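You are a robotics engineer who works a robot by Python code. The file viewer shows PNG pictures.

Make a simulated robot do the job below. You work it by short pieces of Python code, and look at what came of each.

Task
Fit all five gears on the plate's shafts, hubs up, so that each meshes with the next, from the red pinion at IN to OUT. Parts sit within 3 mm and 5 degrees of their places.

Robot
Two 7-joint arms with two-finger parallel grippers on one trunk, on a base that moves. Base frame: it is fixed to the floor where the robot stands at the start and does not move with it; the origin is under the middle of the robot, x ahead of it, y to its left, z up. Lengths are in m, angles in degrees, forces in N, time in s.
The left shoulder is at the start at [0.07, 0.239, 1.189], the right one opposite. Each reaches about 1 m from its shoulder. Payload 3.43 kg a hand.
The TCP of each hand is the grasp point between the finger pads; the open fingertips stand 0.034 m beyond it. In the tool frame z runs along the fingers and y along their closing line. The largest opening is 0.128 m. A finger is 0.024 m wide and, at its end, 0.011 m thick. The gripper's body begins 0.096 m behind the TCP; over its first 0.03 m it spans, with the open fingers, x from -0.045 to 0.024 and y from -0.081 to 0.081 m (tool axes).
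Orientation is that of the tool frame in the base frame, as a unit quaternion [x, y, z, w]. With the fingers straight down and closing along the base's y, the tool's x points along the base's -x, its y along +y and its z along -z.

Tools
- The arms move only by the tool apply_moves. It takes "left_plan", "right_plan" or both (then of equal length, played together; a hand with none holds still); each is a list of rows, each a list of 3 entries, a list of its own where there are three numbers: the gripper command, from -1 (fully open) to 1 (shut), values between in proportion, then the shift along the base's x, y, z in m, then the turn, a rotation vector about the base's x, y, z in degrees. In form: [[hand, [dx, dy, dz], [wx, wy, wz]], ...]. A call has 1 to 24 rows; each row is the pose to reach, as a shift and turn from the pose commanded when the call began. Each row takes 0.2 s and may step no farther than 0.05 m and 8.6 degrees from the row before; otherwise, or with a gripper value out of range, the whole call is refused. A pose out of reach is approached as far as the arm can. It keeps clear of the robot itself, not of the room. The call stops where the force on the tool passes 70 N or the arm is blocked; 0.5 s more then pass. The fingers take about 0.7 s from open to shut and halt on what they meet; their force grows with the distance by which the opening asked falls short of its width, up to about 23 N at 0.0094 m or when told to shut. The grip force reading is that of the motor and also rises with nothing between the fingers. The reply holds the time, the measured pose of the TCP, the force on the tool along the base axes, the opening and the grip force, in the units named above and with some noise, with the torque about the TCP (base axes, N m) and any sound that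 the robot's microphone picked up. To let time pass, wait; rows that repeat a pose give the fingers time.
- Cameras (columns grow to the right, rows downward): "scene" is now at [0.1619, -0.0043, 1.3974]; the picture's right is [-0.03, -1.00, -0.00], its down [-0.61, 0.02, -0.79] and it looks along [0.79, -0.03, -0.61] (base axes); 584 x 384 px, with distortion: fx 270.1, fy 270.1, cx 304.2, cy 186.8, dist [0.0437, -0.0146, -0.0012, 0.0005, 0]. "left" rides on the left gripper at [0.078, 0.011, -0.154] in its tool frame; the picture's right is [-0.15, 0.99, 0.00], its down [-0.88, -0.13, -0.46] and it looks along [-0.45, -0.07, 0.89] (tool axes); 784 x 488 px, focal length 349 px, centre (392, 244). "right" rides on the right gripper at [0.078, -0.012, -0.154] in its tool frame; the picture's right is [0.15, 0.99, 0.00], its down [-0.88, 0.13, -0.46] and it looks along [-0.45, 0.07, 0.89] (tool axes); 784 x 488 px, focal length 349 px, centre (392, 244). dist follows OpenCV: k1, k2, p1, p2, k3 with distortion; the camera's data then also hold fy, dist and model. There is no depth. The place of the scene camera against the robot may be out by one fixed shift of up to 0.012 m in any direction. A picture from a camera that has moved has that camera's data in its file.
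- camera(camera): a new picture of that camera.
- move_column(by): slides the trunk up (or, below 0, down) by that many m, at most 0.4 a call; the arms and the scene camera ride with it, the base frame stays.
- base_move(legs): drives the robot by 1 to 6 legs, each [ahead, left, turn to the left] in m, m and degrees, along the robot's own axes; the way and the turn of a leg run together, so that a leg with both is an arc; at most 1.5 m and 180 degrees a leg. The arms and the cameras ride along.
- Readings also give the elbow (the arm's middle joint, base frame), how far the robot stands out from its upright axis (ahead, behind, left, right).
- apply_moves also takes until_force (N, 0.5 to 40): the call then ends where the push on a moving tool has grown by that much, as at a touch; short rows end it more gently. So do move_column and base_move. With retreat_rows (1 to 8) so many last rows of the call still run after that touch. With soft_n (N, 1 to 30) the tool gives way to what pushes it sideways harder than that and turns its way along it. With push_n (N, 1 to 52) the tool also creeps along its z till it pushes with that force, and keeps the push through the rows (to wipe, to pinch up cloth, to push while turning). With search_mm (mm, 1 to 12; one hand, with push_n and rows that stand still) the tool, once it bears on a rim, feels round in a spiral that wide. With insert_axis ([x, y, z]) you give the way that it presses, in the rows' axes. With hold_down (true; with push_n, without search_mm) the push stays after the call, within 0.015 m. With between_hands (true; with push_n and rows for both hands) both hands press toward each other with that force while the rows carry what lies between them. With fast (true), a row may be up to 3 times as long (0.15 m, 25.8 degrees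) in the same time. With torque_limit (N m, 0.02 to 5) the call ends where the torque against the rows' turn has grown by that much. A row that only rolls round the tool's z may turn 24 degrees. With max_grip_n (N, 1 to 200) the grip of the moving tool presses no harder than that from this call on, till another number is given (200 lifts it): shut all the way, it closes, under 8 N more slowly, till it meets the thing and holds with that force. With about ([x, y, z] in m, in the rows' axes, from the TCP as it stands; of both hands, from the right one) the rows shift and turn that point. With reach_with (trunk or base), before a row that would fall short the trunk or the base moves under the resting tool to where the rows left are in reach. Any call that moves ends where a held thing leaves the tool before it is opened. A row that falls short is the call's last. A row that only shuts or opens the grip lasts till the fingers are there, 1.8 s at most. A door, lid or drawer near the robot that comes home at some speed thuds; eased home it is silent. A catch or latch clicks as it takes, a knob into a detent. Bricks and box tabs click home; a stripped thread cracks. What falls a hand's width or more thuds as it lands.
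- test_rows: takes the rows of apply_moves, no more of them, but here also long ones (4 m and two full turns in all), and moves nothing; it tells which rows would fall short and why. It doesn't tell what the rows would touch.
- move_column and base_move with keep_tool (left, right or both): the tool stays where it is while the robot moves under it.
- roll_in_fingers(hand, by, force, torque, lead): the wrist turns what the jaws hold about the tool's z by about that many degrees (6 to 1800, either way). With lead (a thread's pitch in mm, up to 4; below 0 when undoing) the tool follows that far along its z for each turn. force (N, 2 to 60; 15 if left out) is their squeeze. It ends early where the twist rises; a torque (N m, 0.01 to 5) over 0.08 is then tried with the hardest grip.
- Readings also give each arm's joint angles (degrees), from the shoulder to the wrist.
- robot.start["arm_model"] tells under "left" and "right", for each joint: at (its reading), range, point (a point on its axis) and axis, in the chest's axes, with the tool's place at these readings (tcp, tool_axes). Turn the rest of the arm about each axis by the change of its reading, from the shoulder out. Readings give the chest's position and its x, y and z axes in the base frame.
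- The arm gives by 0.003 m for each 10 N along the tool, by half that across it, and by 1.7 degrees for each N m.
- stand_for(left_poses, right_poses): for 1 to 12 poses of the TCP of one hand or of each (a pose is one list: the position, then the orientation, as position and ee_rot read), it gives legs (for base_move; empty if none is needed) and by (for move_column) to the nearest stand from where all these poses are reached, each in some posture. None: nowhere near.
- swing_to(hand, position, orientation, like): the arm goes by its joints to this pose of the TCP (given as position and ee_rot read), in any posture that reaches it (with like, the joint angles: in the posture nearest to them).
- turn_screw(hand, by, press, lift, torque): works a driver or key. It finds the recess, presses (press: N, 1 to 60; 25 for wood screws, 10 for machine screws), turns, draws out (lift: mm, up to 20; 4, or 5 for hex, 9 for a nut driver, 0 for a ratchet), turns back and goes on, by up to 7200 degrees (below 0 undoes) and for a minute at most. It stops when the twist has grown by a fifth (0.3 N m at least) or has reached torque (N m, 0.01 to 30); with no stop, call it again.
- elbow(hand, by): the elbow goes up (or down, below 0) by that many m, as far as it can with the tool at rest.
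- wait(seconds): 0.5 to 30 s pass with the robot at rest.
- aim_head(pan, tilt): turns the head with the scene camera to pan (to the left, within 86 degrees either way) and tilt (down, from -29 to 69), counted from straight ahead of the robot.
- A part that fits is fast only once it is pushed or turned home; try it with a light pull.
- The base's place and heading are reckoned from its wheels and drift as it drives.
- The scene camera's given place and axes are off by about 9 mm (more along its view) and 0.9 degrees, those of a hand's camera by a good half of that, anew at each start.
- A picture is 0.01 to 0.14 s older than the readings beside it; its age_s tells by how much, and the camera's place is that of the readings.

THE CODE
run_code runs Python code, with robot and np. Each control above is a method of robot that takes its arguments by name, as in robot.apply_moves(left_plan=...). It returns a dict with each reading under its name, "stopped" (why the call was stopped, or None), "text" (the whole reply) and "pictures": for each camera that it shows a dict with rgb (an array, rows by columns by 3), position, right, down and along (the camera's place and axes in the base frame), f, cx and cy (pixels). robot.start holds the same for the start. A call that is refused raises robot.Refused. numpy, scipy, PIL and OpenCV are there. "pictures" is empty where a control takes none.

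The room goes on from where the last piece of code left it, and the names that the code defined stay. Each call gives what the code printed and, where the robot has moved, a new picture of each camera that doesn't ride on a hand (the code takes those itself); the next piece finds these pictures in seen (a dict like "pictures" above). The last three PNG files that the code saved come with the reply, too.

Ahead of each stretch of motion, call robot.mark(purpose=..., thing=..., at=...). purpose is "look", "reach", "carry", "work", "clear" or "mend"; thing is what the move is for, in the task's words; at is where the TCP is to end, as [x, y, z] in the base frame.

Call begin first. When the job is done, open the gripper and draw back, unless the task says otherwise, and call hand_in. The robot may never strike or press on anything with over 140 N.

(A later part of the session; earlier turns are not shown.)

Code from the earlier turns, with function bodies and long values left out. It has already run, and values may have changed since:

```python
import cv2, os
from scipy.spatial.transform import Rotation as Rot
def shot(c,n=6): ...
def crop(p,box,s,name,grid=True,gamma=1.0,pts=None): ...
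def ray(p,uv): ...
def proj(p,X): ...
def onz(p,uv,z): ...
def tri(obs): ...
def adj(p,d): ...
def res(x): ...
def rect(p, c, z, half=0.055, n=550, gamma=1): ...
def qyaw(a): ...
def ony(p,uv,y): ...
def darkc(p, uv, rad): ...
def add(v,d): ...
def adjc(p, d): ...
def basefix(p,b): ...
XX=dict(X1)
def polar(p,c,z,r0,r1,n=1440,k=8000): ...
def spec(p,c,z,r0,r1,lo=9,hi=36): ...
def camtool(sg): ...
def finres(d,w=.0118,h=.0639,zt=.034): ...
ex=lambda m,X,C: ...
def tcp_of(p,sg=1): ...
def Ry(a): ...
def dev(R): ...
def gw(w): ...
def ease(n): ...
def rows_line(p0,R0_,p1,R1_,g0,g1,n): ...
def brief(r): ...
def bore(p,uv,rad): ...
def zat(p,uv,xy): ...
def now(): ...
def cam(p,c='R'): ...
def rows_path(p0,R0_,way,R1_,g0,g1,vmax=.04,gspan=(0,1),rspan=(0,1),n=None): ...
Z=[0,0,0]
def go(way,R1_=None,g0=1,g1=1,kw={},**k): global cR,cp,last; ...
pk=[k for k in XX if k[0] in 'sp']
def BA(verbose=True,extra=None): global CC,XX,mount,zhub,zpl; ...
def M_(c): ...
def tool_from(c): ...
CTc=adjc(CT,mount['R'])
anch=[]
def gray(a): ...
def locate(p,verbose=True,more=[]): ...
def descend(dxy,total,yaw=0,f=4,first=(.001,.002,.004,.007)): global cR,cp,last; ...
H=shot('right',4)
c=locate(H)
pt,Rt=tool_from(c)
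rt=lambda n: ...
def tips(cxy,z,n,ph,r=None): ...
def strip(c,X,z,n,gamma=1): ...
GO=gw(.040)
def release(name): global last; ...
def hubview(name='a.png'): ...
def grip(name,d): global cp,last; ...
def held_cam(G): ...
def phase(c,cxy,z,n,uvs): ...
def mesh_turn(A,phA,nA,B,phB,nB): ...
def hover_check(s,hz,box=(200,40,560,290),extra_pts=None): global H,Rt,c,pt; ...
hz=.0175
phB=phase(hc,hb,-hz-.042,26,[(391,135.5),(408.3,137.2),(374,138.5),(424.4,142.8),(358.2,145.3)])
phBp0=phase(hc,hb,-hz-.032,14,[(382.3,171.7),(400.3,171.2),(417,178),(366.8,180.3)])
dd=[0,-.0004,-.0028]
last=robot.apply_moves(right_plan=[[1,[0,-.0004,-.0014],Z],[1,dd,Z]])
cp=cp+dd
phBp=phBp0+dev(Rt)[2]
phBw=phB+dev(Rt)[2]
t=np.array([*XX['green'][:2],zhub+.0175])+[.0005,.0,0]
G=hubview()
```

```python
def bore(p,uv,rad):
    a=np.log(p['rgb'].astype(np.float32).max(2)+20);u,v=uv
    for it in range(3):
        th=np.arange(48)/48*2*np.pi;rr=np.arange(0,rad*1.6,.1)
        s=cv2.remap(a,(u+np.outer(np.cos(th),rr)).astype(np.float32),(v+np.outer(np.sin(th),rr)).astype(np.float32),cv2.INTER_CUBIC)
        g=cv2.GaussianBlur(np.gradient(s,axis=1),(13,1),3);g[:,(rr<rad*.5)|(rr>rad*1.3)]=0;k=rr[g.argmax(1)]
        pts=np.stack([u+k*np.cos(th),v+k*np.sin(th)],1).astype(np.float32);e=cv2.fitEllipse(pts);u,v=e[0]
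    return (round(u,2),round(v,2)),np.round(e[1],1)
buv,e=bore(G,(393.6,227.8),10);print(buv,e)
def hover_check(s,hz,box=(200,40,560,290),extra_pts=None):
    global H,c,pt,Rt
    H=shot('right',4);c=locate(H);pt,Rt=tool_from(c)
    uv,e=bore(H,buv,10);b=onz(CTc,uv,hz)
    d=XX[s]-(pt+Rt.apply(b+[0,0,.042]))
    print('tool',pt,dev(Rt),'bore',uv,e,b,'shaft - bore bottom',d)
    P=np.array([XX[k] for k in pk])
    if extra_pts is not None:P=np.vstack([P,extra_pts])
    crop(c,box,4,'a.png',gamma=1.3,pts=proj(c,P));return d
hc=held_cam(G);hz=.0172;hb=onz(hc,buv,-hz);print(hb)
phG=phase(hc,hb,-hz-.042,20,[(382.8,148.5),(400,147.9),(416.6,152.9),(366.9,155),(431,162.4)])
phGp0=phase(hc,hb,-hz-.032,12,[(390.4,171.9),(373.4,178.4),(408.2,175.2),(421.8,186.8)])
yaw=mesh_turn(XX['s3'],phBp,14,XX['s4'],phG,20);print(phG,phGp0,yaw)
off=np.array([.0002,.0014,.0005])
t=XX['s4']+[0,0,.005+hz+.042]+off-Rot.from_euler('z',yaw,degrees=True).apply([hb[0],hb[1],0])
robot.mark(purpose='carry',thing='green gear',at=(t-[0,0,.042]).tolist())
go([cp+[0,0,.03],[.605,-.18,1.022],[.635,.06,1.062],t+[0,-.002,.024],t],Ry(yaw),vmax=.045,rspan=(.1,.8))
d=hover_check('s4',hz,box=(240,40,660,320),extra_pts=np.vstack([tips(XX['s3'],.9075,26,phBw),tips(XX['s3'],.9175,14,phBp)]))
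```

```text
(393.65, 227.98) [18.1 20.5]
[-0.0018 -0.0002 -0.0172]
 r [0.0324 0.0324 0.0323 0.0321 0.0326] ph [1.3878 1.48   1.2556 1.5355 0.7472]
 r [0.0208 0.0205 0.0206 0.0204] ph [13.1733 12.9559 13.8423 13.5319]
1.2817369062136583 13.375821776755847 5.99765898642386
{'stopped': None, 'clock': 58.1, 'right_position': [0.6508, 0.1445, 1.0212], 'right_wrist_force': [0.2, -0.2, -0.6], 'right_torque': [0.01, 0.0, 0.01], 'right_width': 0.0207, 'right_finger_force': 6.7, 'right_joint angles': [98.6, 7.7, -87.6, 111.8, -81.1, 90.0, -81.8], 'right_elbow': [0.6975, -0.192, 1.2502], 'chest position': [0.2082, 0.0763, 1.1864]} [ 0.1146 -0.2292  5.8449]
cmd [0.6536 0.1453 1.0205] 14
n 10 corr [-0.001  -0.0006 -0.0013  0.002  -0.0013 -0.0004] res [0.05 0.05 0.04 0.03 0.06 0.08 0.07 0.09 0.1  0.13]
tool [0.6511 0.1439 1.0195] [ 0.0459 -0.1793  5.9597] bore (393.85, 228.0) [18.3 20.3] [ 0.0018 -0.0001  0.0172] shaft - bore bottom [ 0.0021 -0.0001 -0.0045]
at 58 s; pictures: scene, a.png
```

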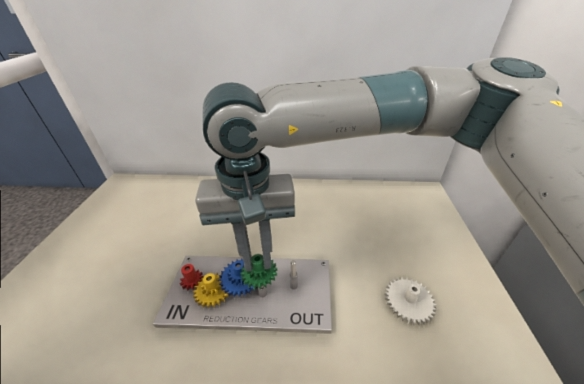

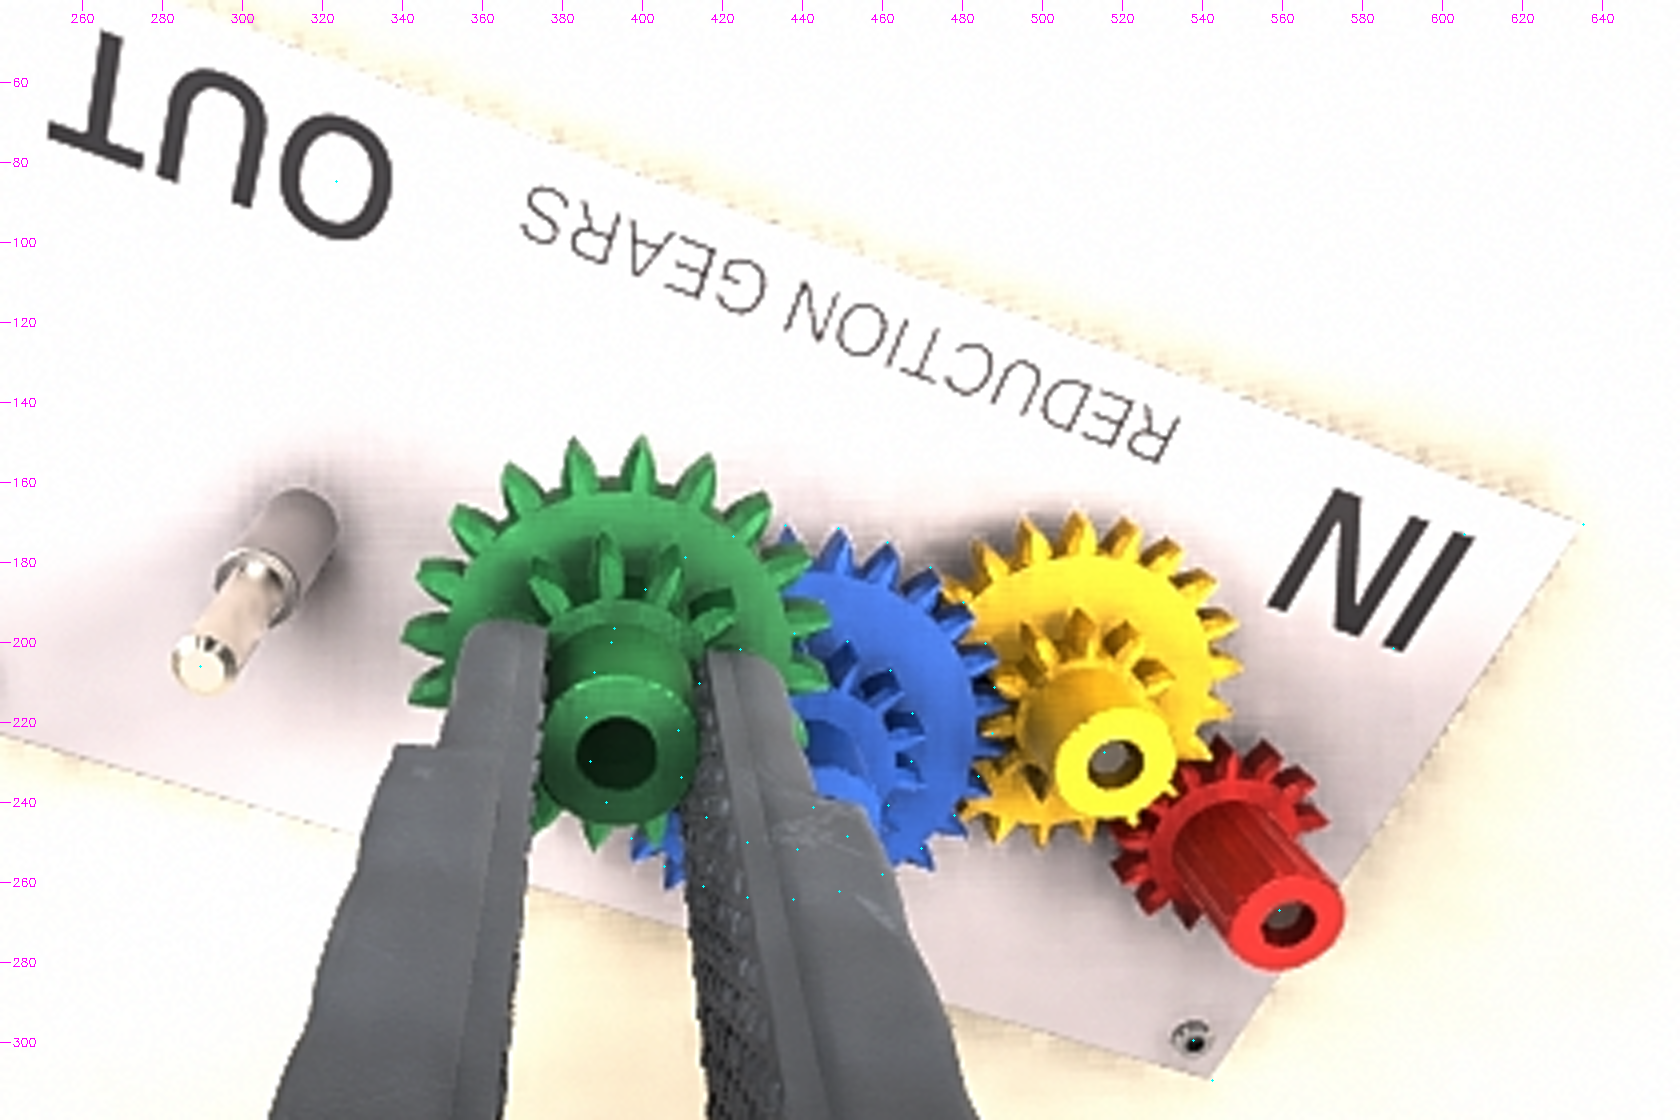

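```python
anch.append((c,onz(c,(264,66),zpl),.015))
descend([.0016,0],.0425)
d=hover_check('s4',hz,box=(240,60,660,330))
```

```text
{'stopped': None, 'clock': 61.0, 'right_position': [0.6537, 0.1454, 0.9793], 'right_wrist_force': [-3.5, -0.3, 1.3], 'right_torque': [-0.02, 0.07, 0.01], 'right_width': 0.0208, 'right_finger_force': 6.5, 'right_joint angles': [95.1, 7.6, -90.5, 112.0, -85.5, 88.1, -81.8], 'right_elbow': [0.7018, -0.192, 1.2223], 'chest position': [0.2073, 0.0756, 1.186]} [ 0.     -0.1146  5.9593]
n 12 corr [-0.0012  0.0009  0.0008  0.0006 -0.0011 -0.0004] res [0.15 0.15 0.06 0.01 0.04 0.12 0.13 0.27 0.08 0.07 0.28 0.18]
tool [0.6535 0.144  0.9787] [ 0.0322 -0.0853  5.9531] bore (393.6, 228.02) [18.7 19.7] [ 0.0017 -0.0002  0.0172] shaft - bore bottom [-0.0002 -0.0001  0.0363]
at 61 s; pictures: scene, a.png
```

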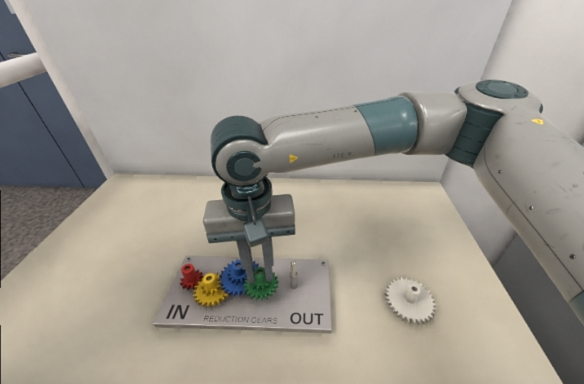

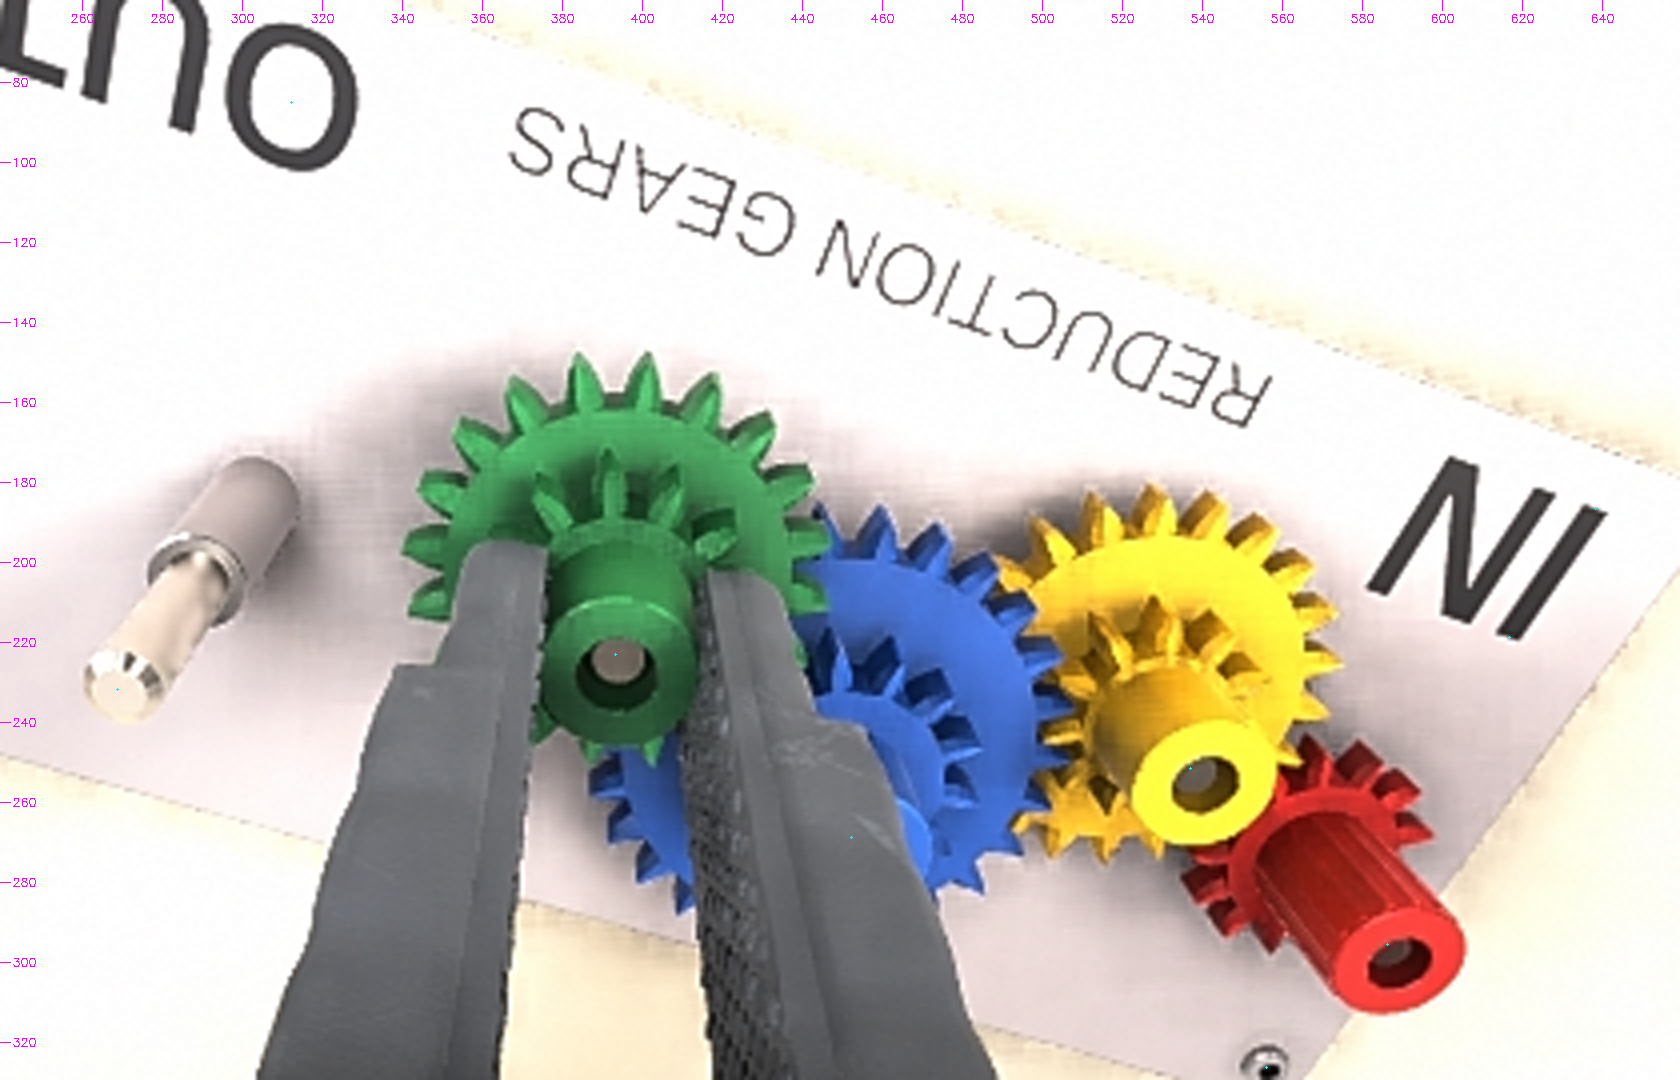

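```python
phGw=phase(c,pt+Rt.apply([.0017,-.0002,.059]),pt[2]-hz-.042,20,[(384,147.2),(401.3,147),(418,152.3),(367.8,153.2)]);phGp=phGp0+((phGw-phG+9)%18-9);print(phGw,phGp)
release('green gear')
assert last['right_width']>.034
t=np.array([*XX['white'][:2],zhub+.014])+[0,.0005,0]
robot.mark(purpose='reach',thing='white gear',at=t.tolist())
go([cp+[0,0,.038],[.648,.085,1.036],[.638,-.10,1.0],t+[0,0,.032],t],Ry(0),g0=GO,g1=GO,vmax=.042,rspan=(.15,.8))
G=hubview()
```

```text
r [0.0331 0.0331 0.0331 0.0328] ph [5.7888 6.1907 6.1839 5.5967]
5.940061584038398 18.034146454580586
open 0.0396 None
{'stopped': None, 'clock': 64.6, 'right_position': [0.6351, -0.1436, 0.9328], 'right_wrist_force': [-0.9, -0.8, 0.1], 'right_torque': [0.01, 0.0, 0.03], 'right_width': 0.0396, 'right_finger_force': 0.1, 'right_joint angles': [89.6, 50.3, -92.6, 135.5, -92.4, 88.3, -95.1], 'right_elbow': [0.5712, -0.4752, 1.1831], 'chest position': [0.2075, 0.0746, 1.185]} [-0.2292  0.      0.1146]
cmd [ 0.6366 -0.1444  0.9327] 12
tcp [ 0.6366 -0.1428  0.9329] [-0.185  -0.1253  0.0886] bore (392.63, 233.29) [17.7 19.9] in tool [ 0.0001 -0.0005  0.0142]
at 65 s; pictures: scene, a.png
```

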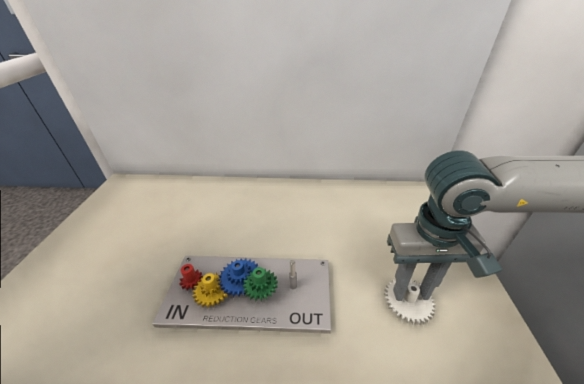

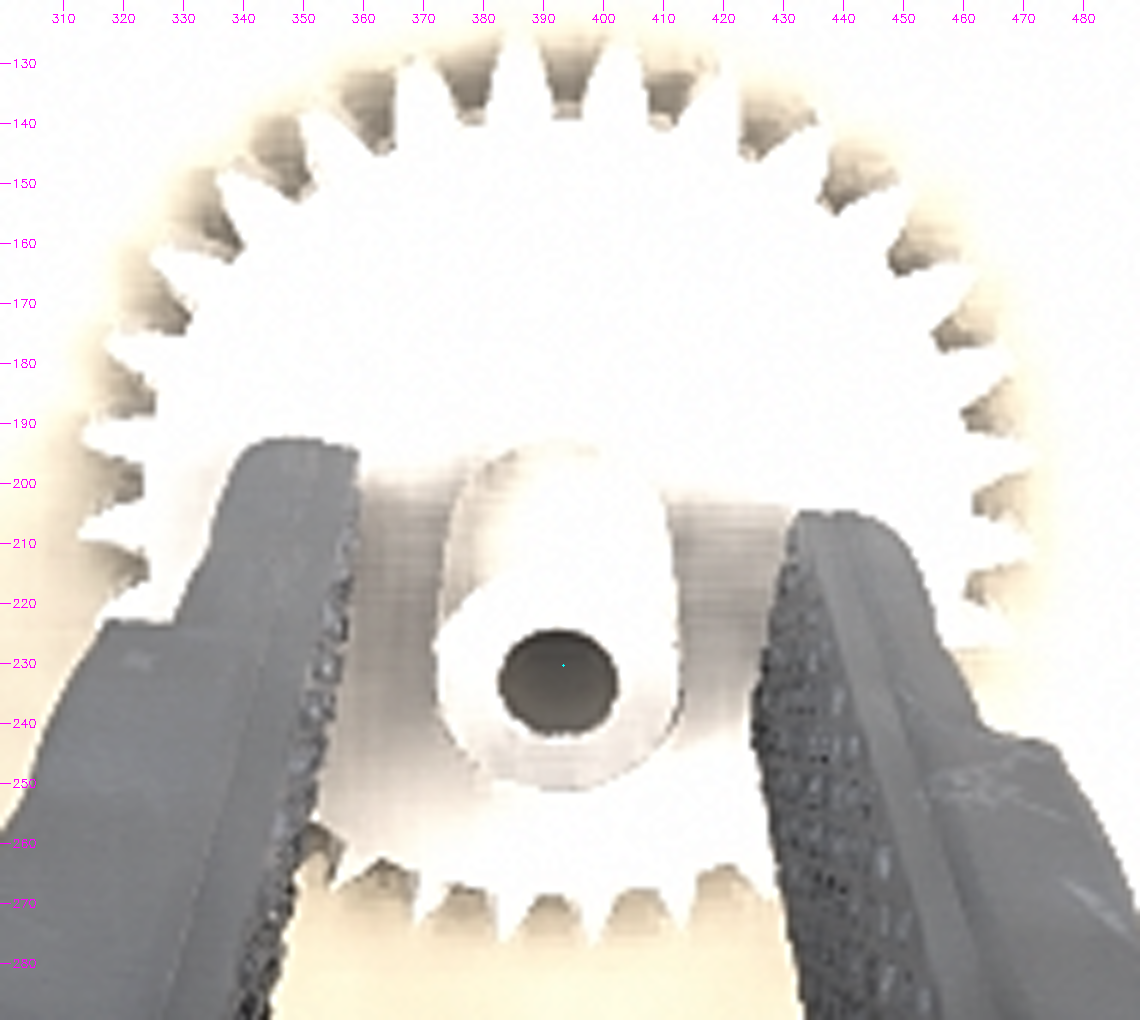

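```python
grip('white gear',[0,0,0])
G=hubview()
buv,e=bore(G,(393.4,233.3),10);hc=held_cam(G);hz=.0138;hb=onz(hc,buv,-hz);print(buv,e,hb)
a,rr=polar(hc,hb,-hz-.034,.0415,.045);s=a.astype(float).sum(2).mean(0);th=np.arange(1440)/1440*2*np.pi
for lo,hi in [(104,260),(140,212),(104,176),(176,260)]:
    m=slice(lo*4,hi*4);print(np.degrees(np.angle(((s[m]-s[m].mean())*np.exp(30j*th[m])).sum()))/30)
m=slice(104*4,260*4);phW=np.degrees(np.angle(((s[m]-s[m].mean())*np.exp(30j*th[m])).sum()))/30
yaw=mesh_turn(XX['s4'],phGp,12,XX['s5'],phW,30);print(phW,yaw)
crop(G,(300,110,490,290),6,'a.png',gamma=2,pts=proj(hc,tips(hb,-hz-.034,30,phW)))
```

```text
{'stopped': None, 'clock': 66.4, 'right_position': [0.6349, -0.144, 0.9329], 'right_wrist_force': [-0.1, 0.5, 0.0], 'right_torque': [0.06, -0.01, 0.04], 'right_width': 0.0217, 'right_finger_force': 6.2, 'right_joint angles': [89.6, 50.3, -92.5, 135.4, -92.2, 88.4, -95.2], 'right_elbow': [0.5712, -0.4752, 1.1831], 'chest position': [0.2076, 0.0747, 1.1849]} [-0.3438  0.1146  0.1146]
tcp [ 0.6364 -0.1432  0.9325] [-0.2034  0.1427  0.1048] bore (393.52, 233.87) [17.8 20.3] in tool [0.     0.     0.0138]
(393.52, 233.86) [17.8 20.2] [-0.      0.     -0.0138]
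1.170382102985442
1.2260712847422275
1.0612360274994412
1.2467118713179508
1.170382102985442 -1.287450266533611
at 66 s; pictures: scene, a.png
```

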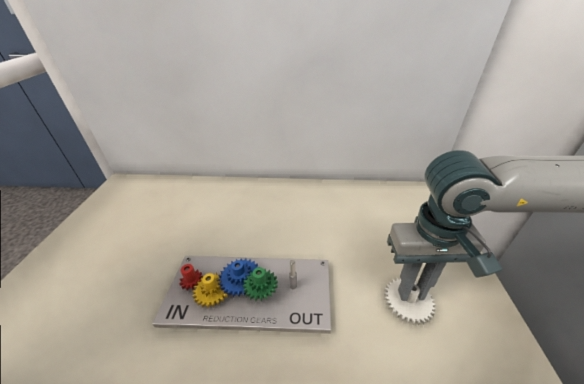

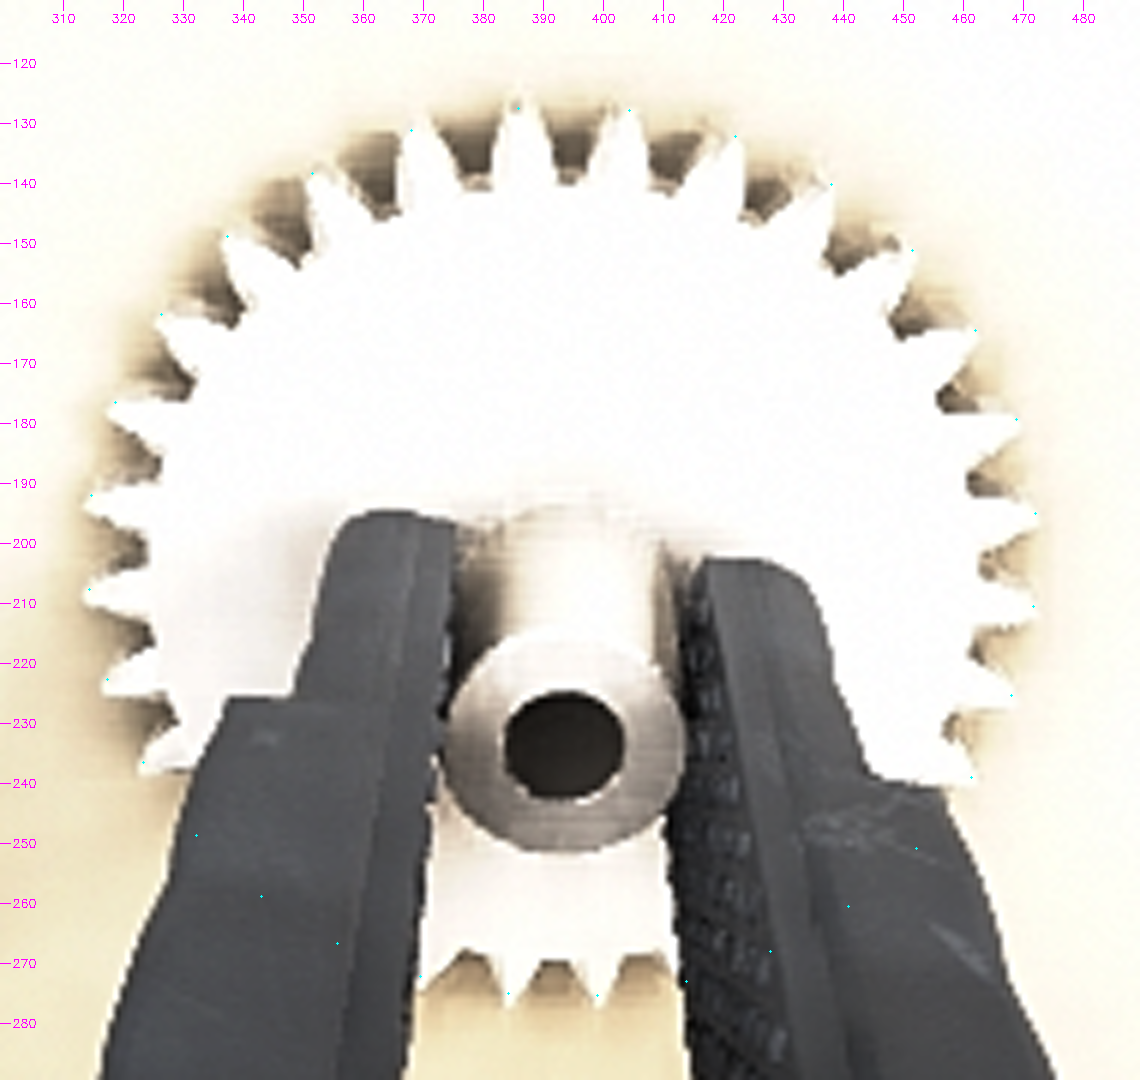

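```python
off=np.array([.0008,.0011,.0005])
t=XX['s5']+[0,0,.005+hz+.042]+off-[hb[0],hb[1],0]
robot.mark(purpose='carry',thing='white gear',at=(t-[0,0,.042]).tolist())
go([cp+[0,0,.03],[.644,-.085,1.03],[.659,.025,1.056],t+[-.0005,-.004,.016],t],Ry(yaw),vmax=.04,rspan=(.1,.8))
d=hover_check('s5',hz,box=(280,20,700,300),extra_pts=np.vstack([tips(XX['s4'],.9195,20,phGw),tips(XX['s4'],.9295,12,phGp)]))
```

```text
{'stopped': None, 'clock': 69.2, 'right_position': [0.6665, 0.084, 1.0287], 'right_wrist_force': [-0.1, -0.5, -1.3], 'right_torque': [-0.03, 0.01, 0.02], 'right_width': 0.0217, 'right_finger_force': 6.7, 'right_joint angles': [99.6, 15.9, -87.7, 115.7, -79.7, 90.8, -78.8], 'right_elbow': [0.6872, -0.2516, 1.2575], 'chest position': [0.2066, 0.076, 1.1864]} [-0.3438 -0.1146 -1.4896]
cmd [0.6673 0.0835 1.0291] 11
n 11 corr [-0.0008 -0.0003  0.0001  0.0016 -0.0012 -0.0006] res [0.09 0.09 0.05 0.04 0.04 0.04 0.08 0.07 0.07 0.36 0.06]
tool [0.6665 0.0831 1.0283] [-0.4303 -0.0878 -1.436 ] bore (393.45, 234.15) [18.  20.3] [-0.0002 -0.      0.0138] shaft - bore bottom [-0.0003 -0.0002 -0.0047]
at 69 s; pictures: scene, a.png
```

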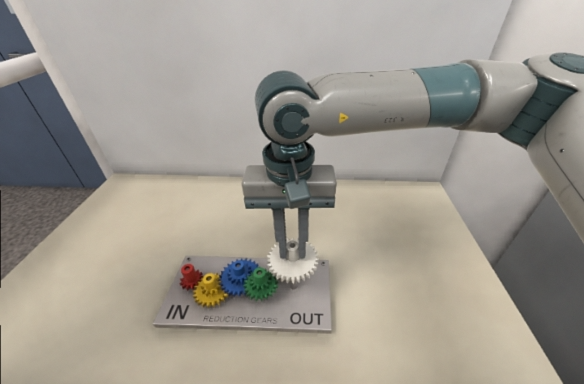

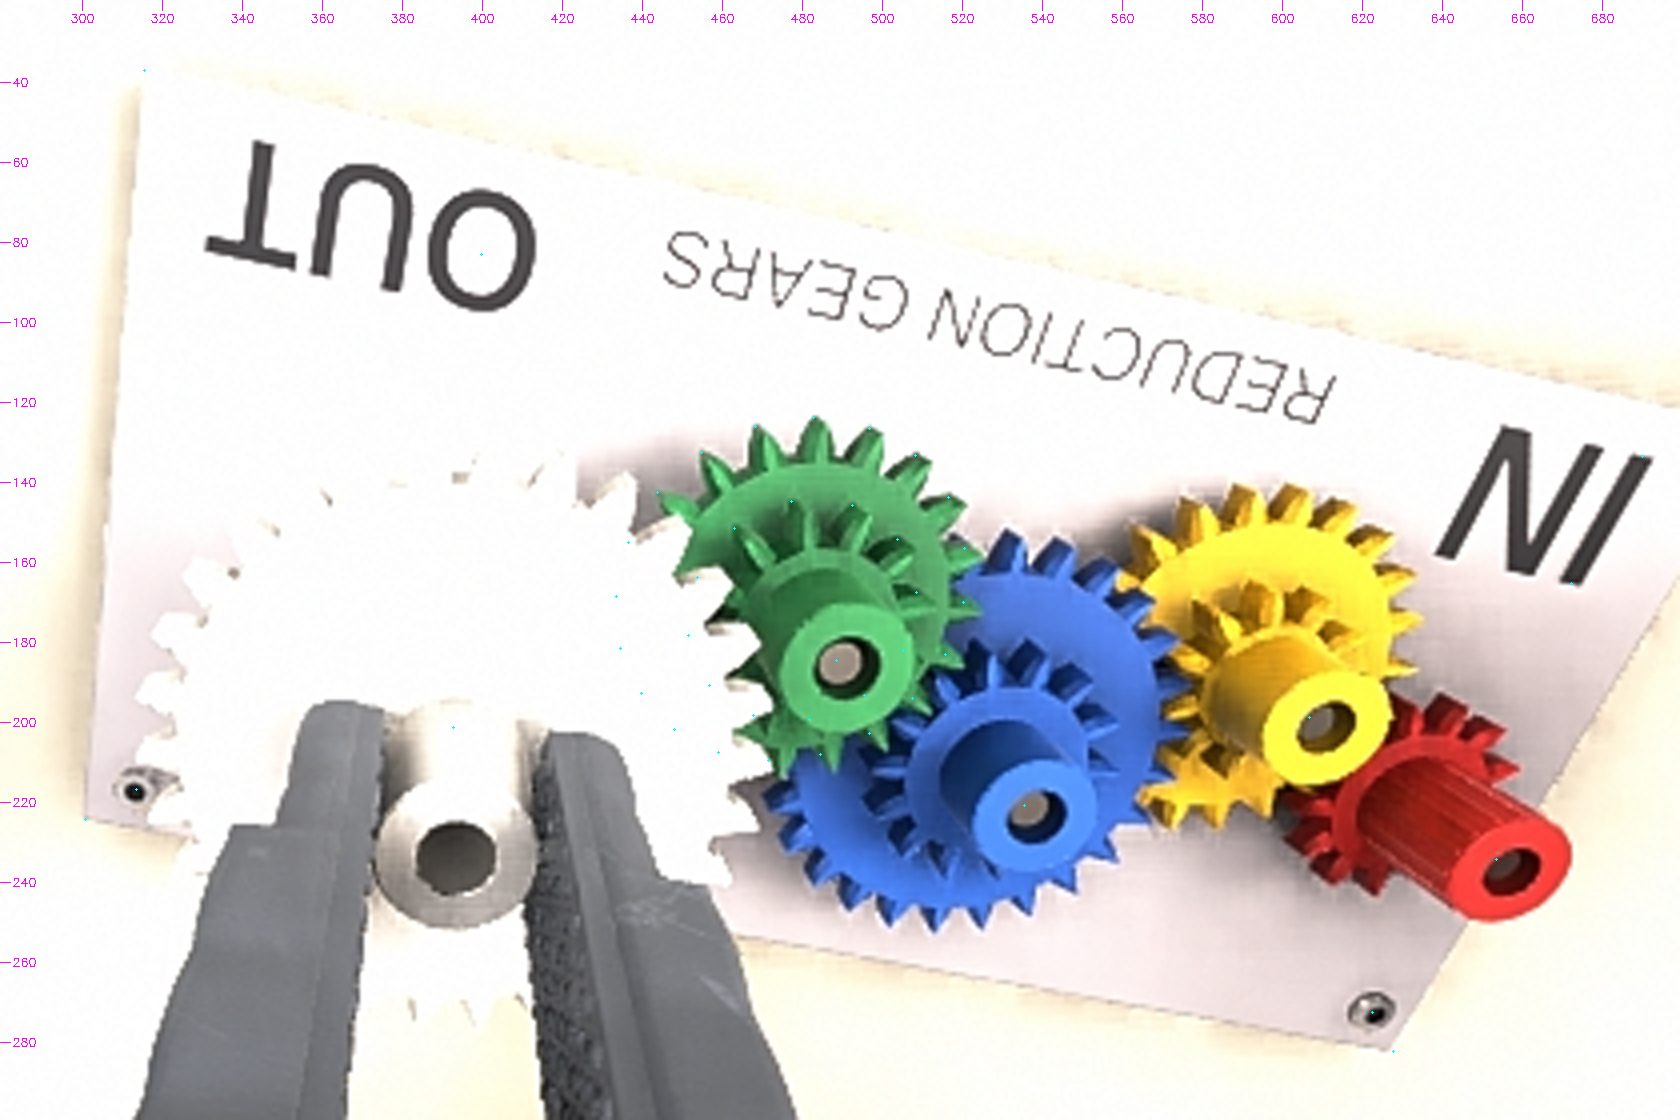

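```python
descend([0,.0001],.0425)
d=hover_check('s5',hz,box=(280,60,720,320))
```

```text
{'stopped': "stopped in row 12 (right hand): the force on the tool changed by as much as was asked; the commanded pose now lies on the row's line, as far along as the tool got", 'clock': 72.5, 'right_position': [0.666, 0.0841, 0.9871], 'right_wrist_force': [-0.7, -0.9, -0.5], 'right_torque': [0.0, 0.01, 0.0], 'right_width': 0.0215, 'right_finger_force': 6.1, 'right_joint angles': [96.8, 15.9, -90.9, 116.6, -83.9, 88.2, -78.2], 'right_elbow': [0.6927, -0.2551, 1.2351], 'chest position': [0.2075, 0.0767, 1.1838]} [-0.3438 -0.1146 -1.4896]
n 11 corr [-0.0011 -0.0001 -0.0012  0.0019 -0.0005 -0.0002] res [0.11 0.12 0.04 0.04 0.04 0.08 0.07 0.09 0.1  0.38 0.05]
tool [0.6667 0.0829 0.9869] [-0.4137  0.0249 -1.4324] bore (393.5, 233.82) [18.2 20. ] [ 0.     -0.      0.0138] shaft - bore bottom [-0.0002 -0.0001  0.0367]
at 73 s; pictures: scene, a.png
```

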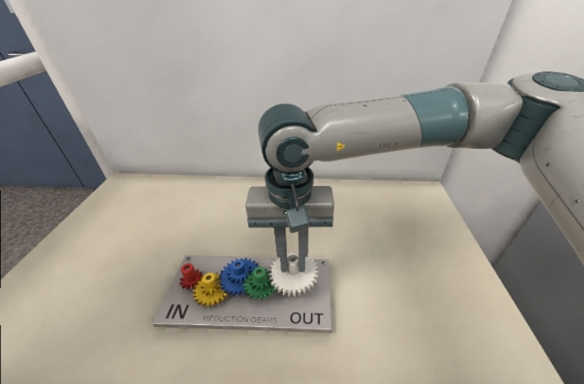

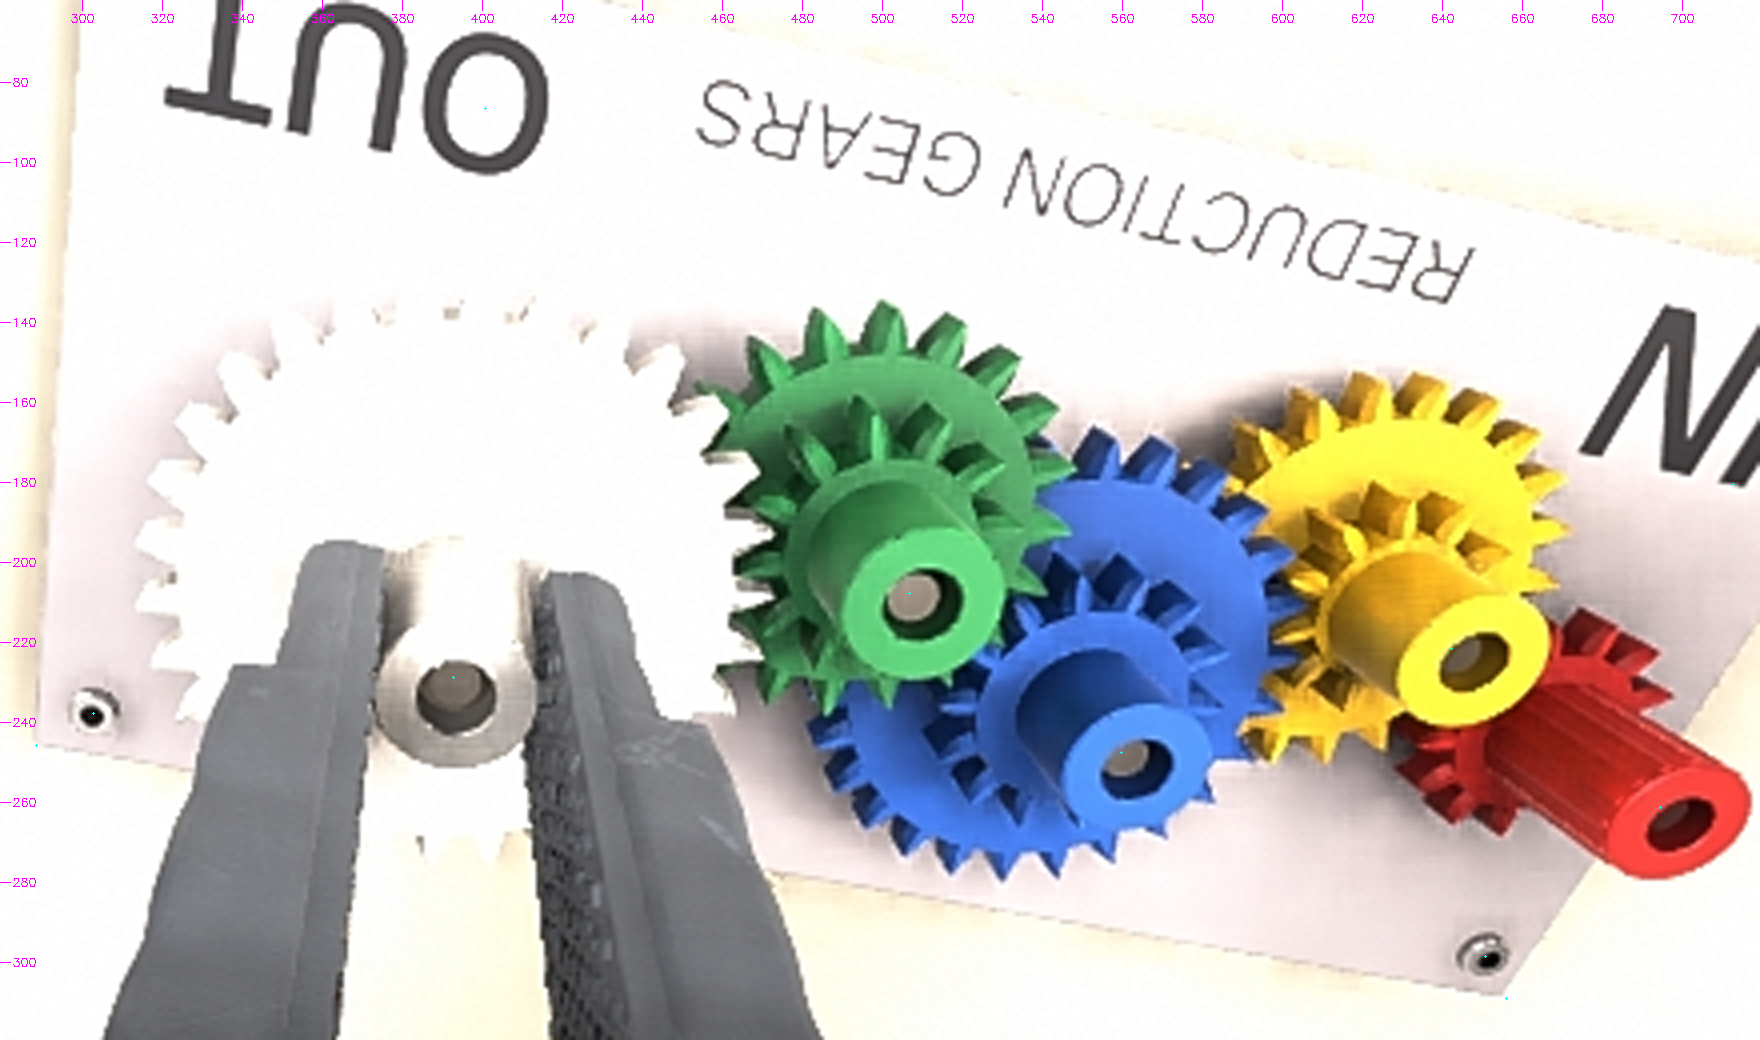

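```python
Hw=c
release('white gear')
assert last['right_width']>.034
t=np.array([.66,.05,1.12])
robot.mark(purpose='clear',thing='white gear',at=t.tolist())
go([cp+[0,0,.04],t],g0=GO,g1=-1,vmax=.035,gspan=(.35,1))
F=shot('right',6);cF=locate(F);SF=shot('scene',8)
for i,k in enumerate(['red','yellow','blue','green','white']):
    s=XX[f's{i+1}'];ob=[]
    for cc in [cF,Hw]:
        X=s+[0,0,.0055];rad=.0053*349/((X-cc['position'])@cc['along'])
        ob.append((cc,bore(cc,proj(cc,X)[0],rad)[0]))
    print(k,'hub top above shaft top',[round(zat(cc,uv,s)-s[2],4) for cc,uv in ob])
crop(F,(310,70,660,250),5,'a.png',gamma=1.5);crop(SF,(145,240,345,340),8,'b.png')
```

```text
open 0.0393 None
{'stopped': None, 'clock': 75.0, 'right_position': [0.6599, 0.0498, 1.1201], 'right_wrist_force': [0.0, -0.1, -0.1], 'right_torque': [-0.03, 0.0, -0.01], 'right_width': 0.1279, 'right_finger_force': 0.0, 'right_joint angles': [107.3, 20.3, -81.6, 115.2, -69.3, 96.0, -81.6], 'right_elbow': [0.6632, -0.2872, 1.3139], 'chest position': [0.2081, 0.0765, 1.185]} [-0.3438 -0.1146 -1.6042]
cmd [0.66 0.05 1.12] 7
n 10 corr [-0.0011  0.0005 -0.0008 -0.0004 -0.0001 -0.0011] res [0.09 0.06 0.07 0.06 0.05 0.11 0.09 0.07 0.11 0.07]
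red hub top above shaft top [np.float64(0.0048), np.float64(0.0049)]
yellow hub top above shaft top [np.float64(0.0056), np.float64(0.0055)]
blue hub top above shaft top [np.float64(0.0055), np.float64(0.0055)]
green hub top above shaft top [np.float64(0.0047), np.float64(0.0049)]
white hub top above shaft top [np.float64(0.0057), np.float64(0.0059)]
at 75 s; pictures: scene, a.png, b.png
```

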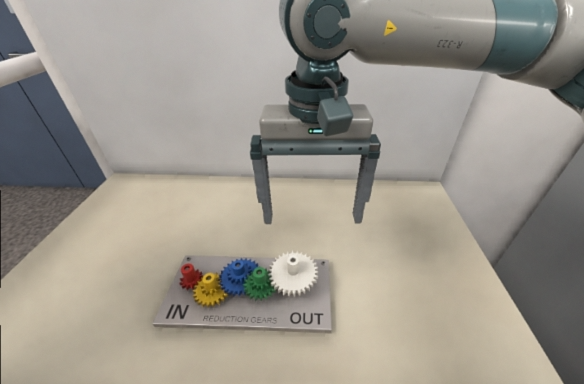

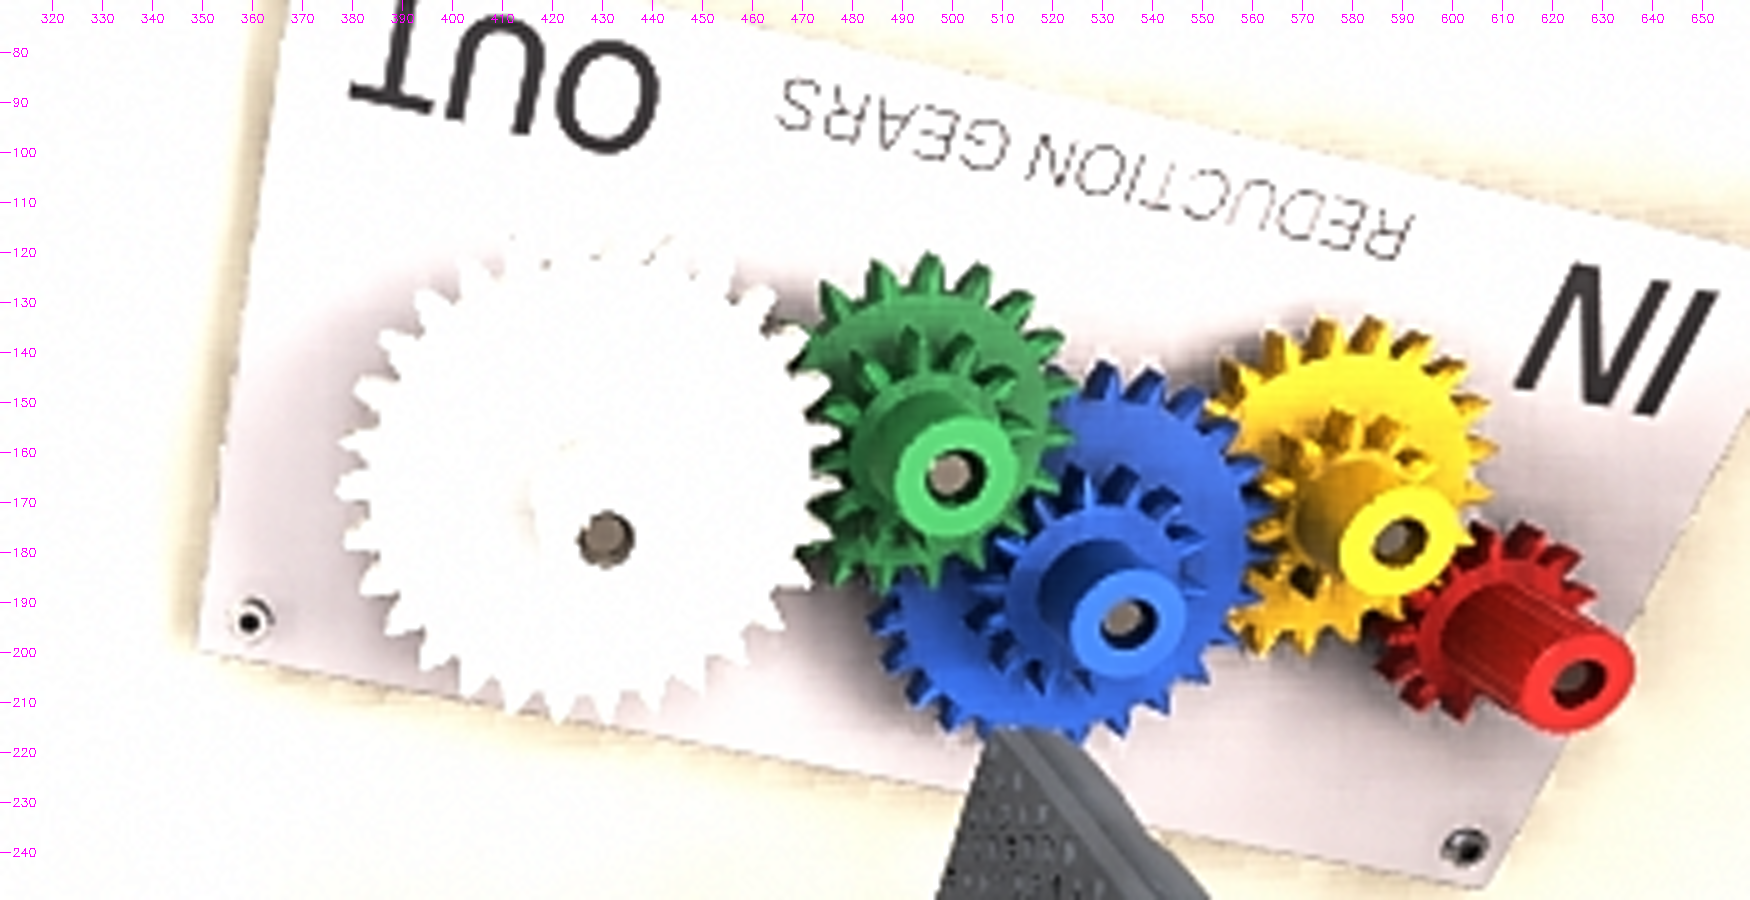

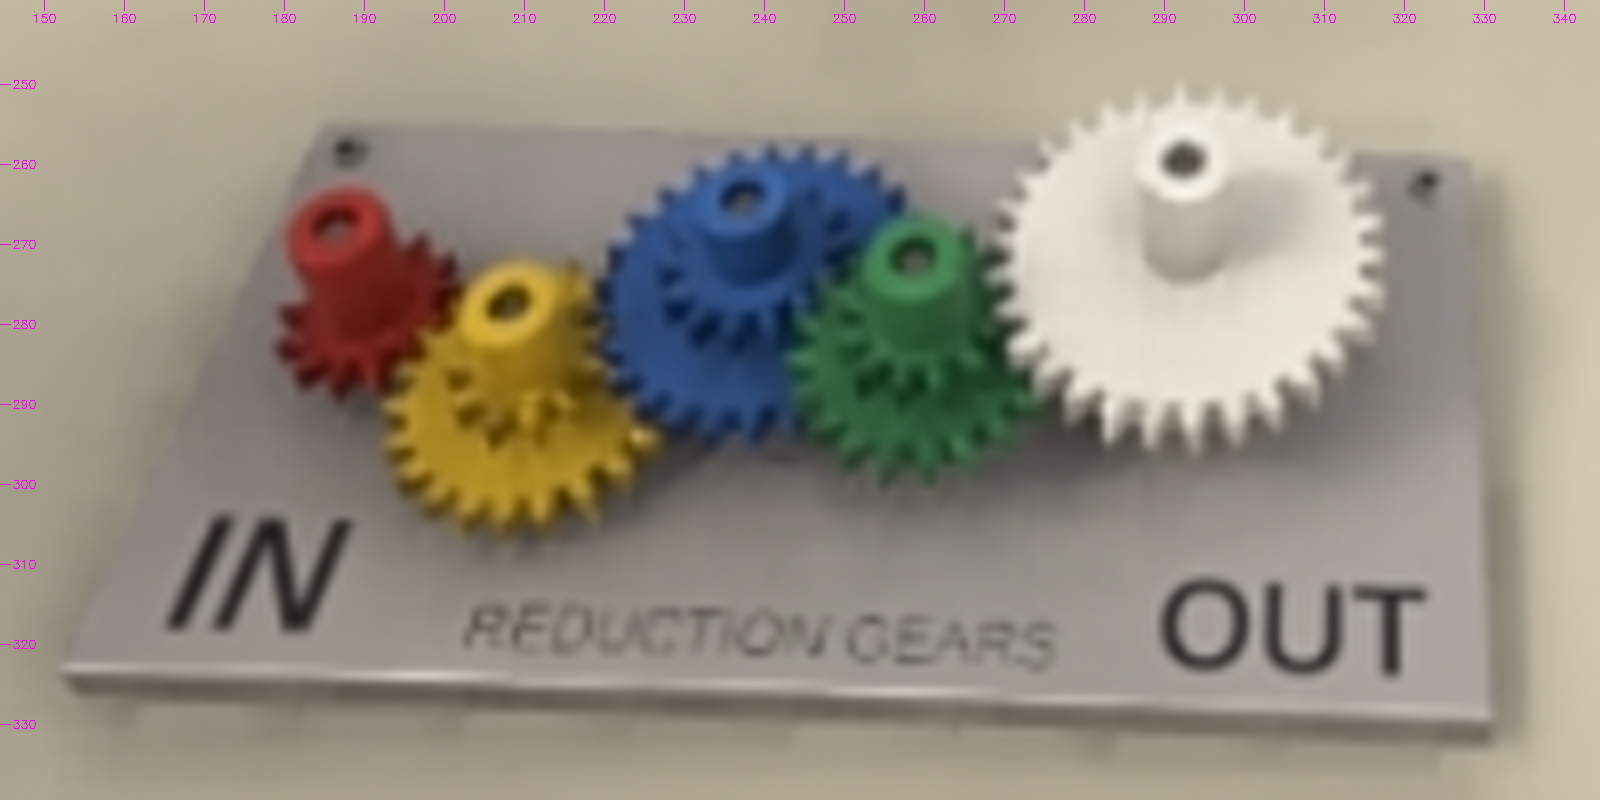

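Request:
hand_in()

```text
Handed in.
```

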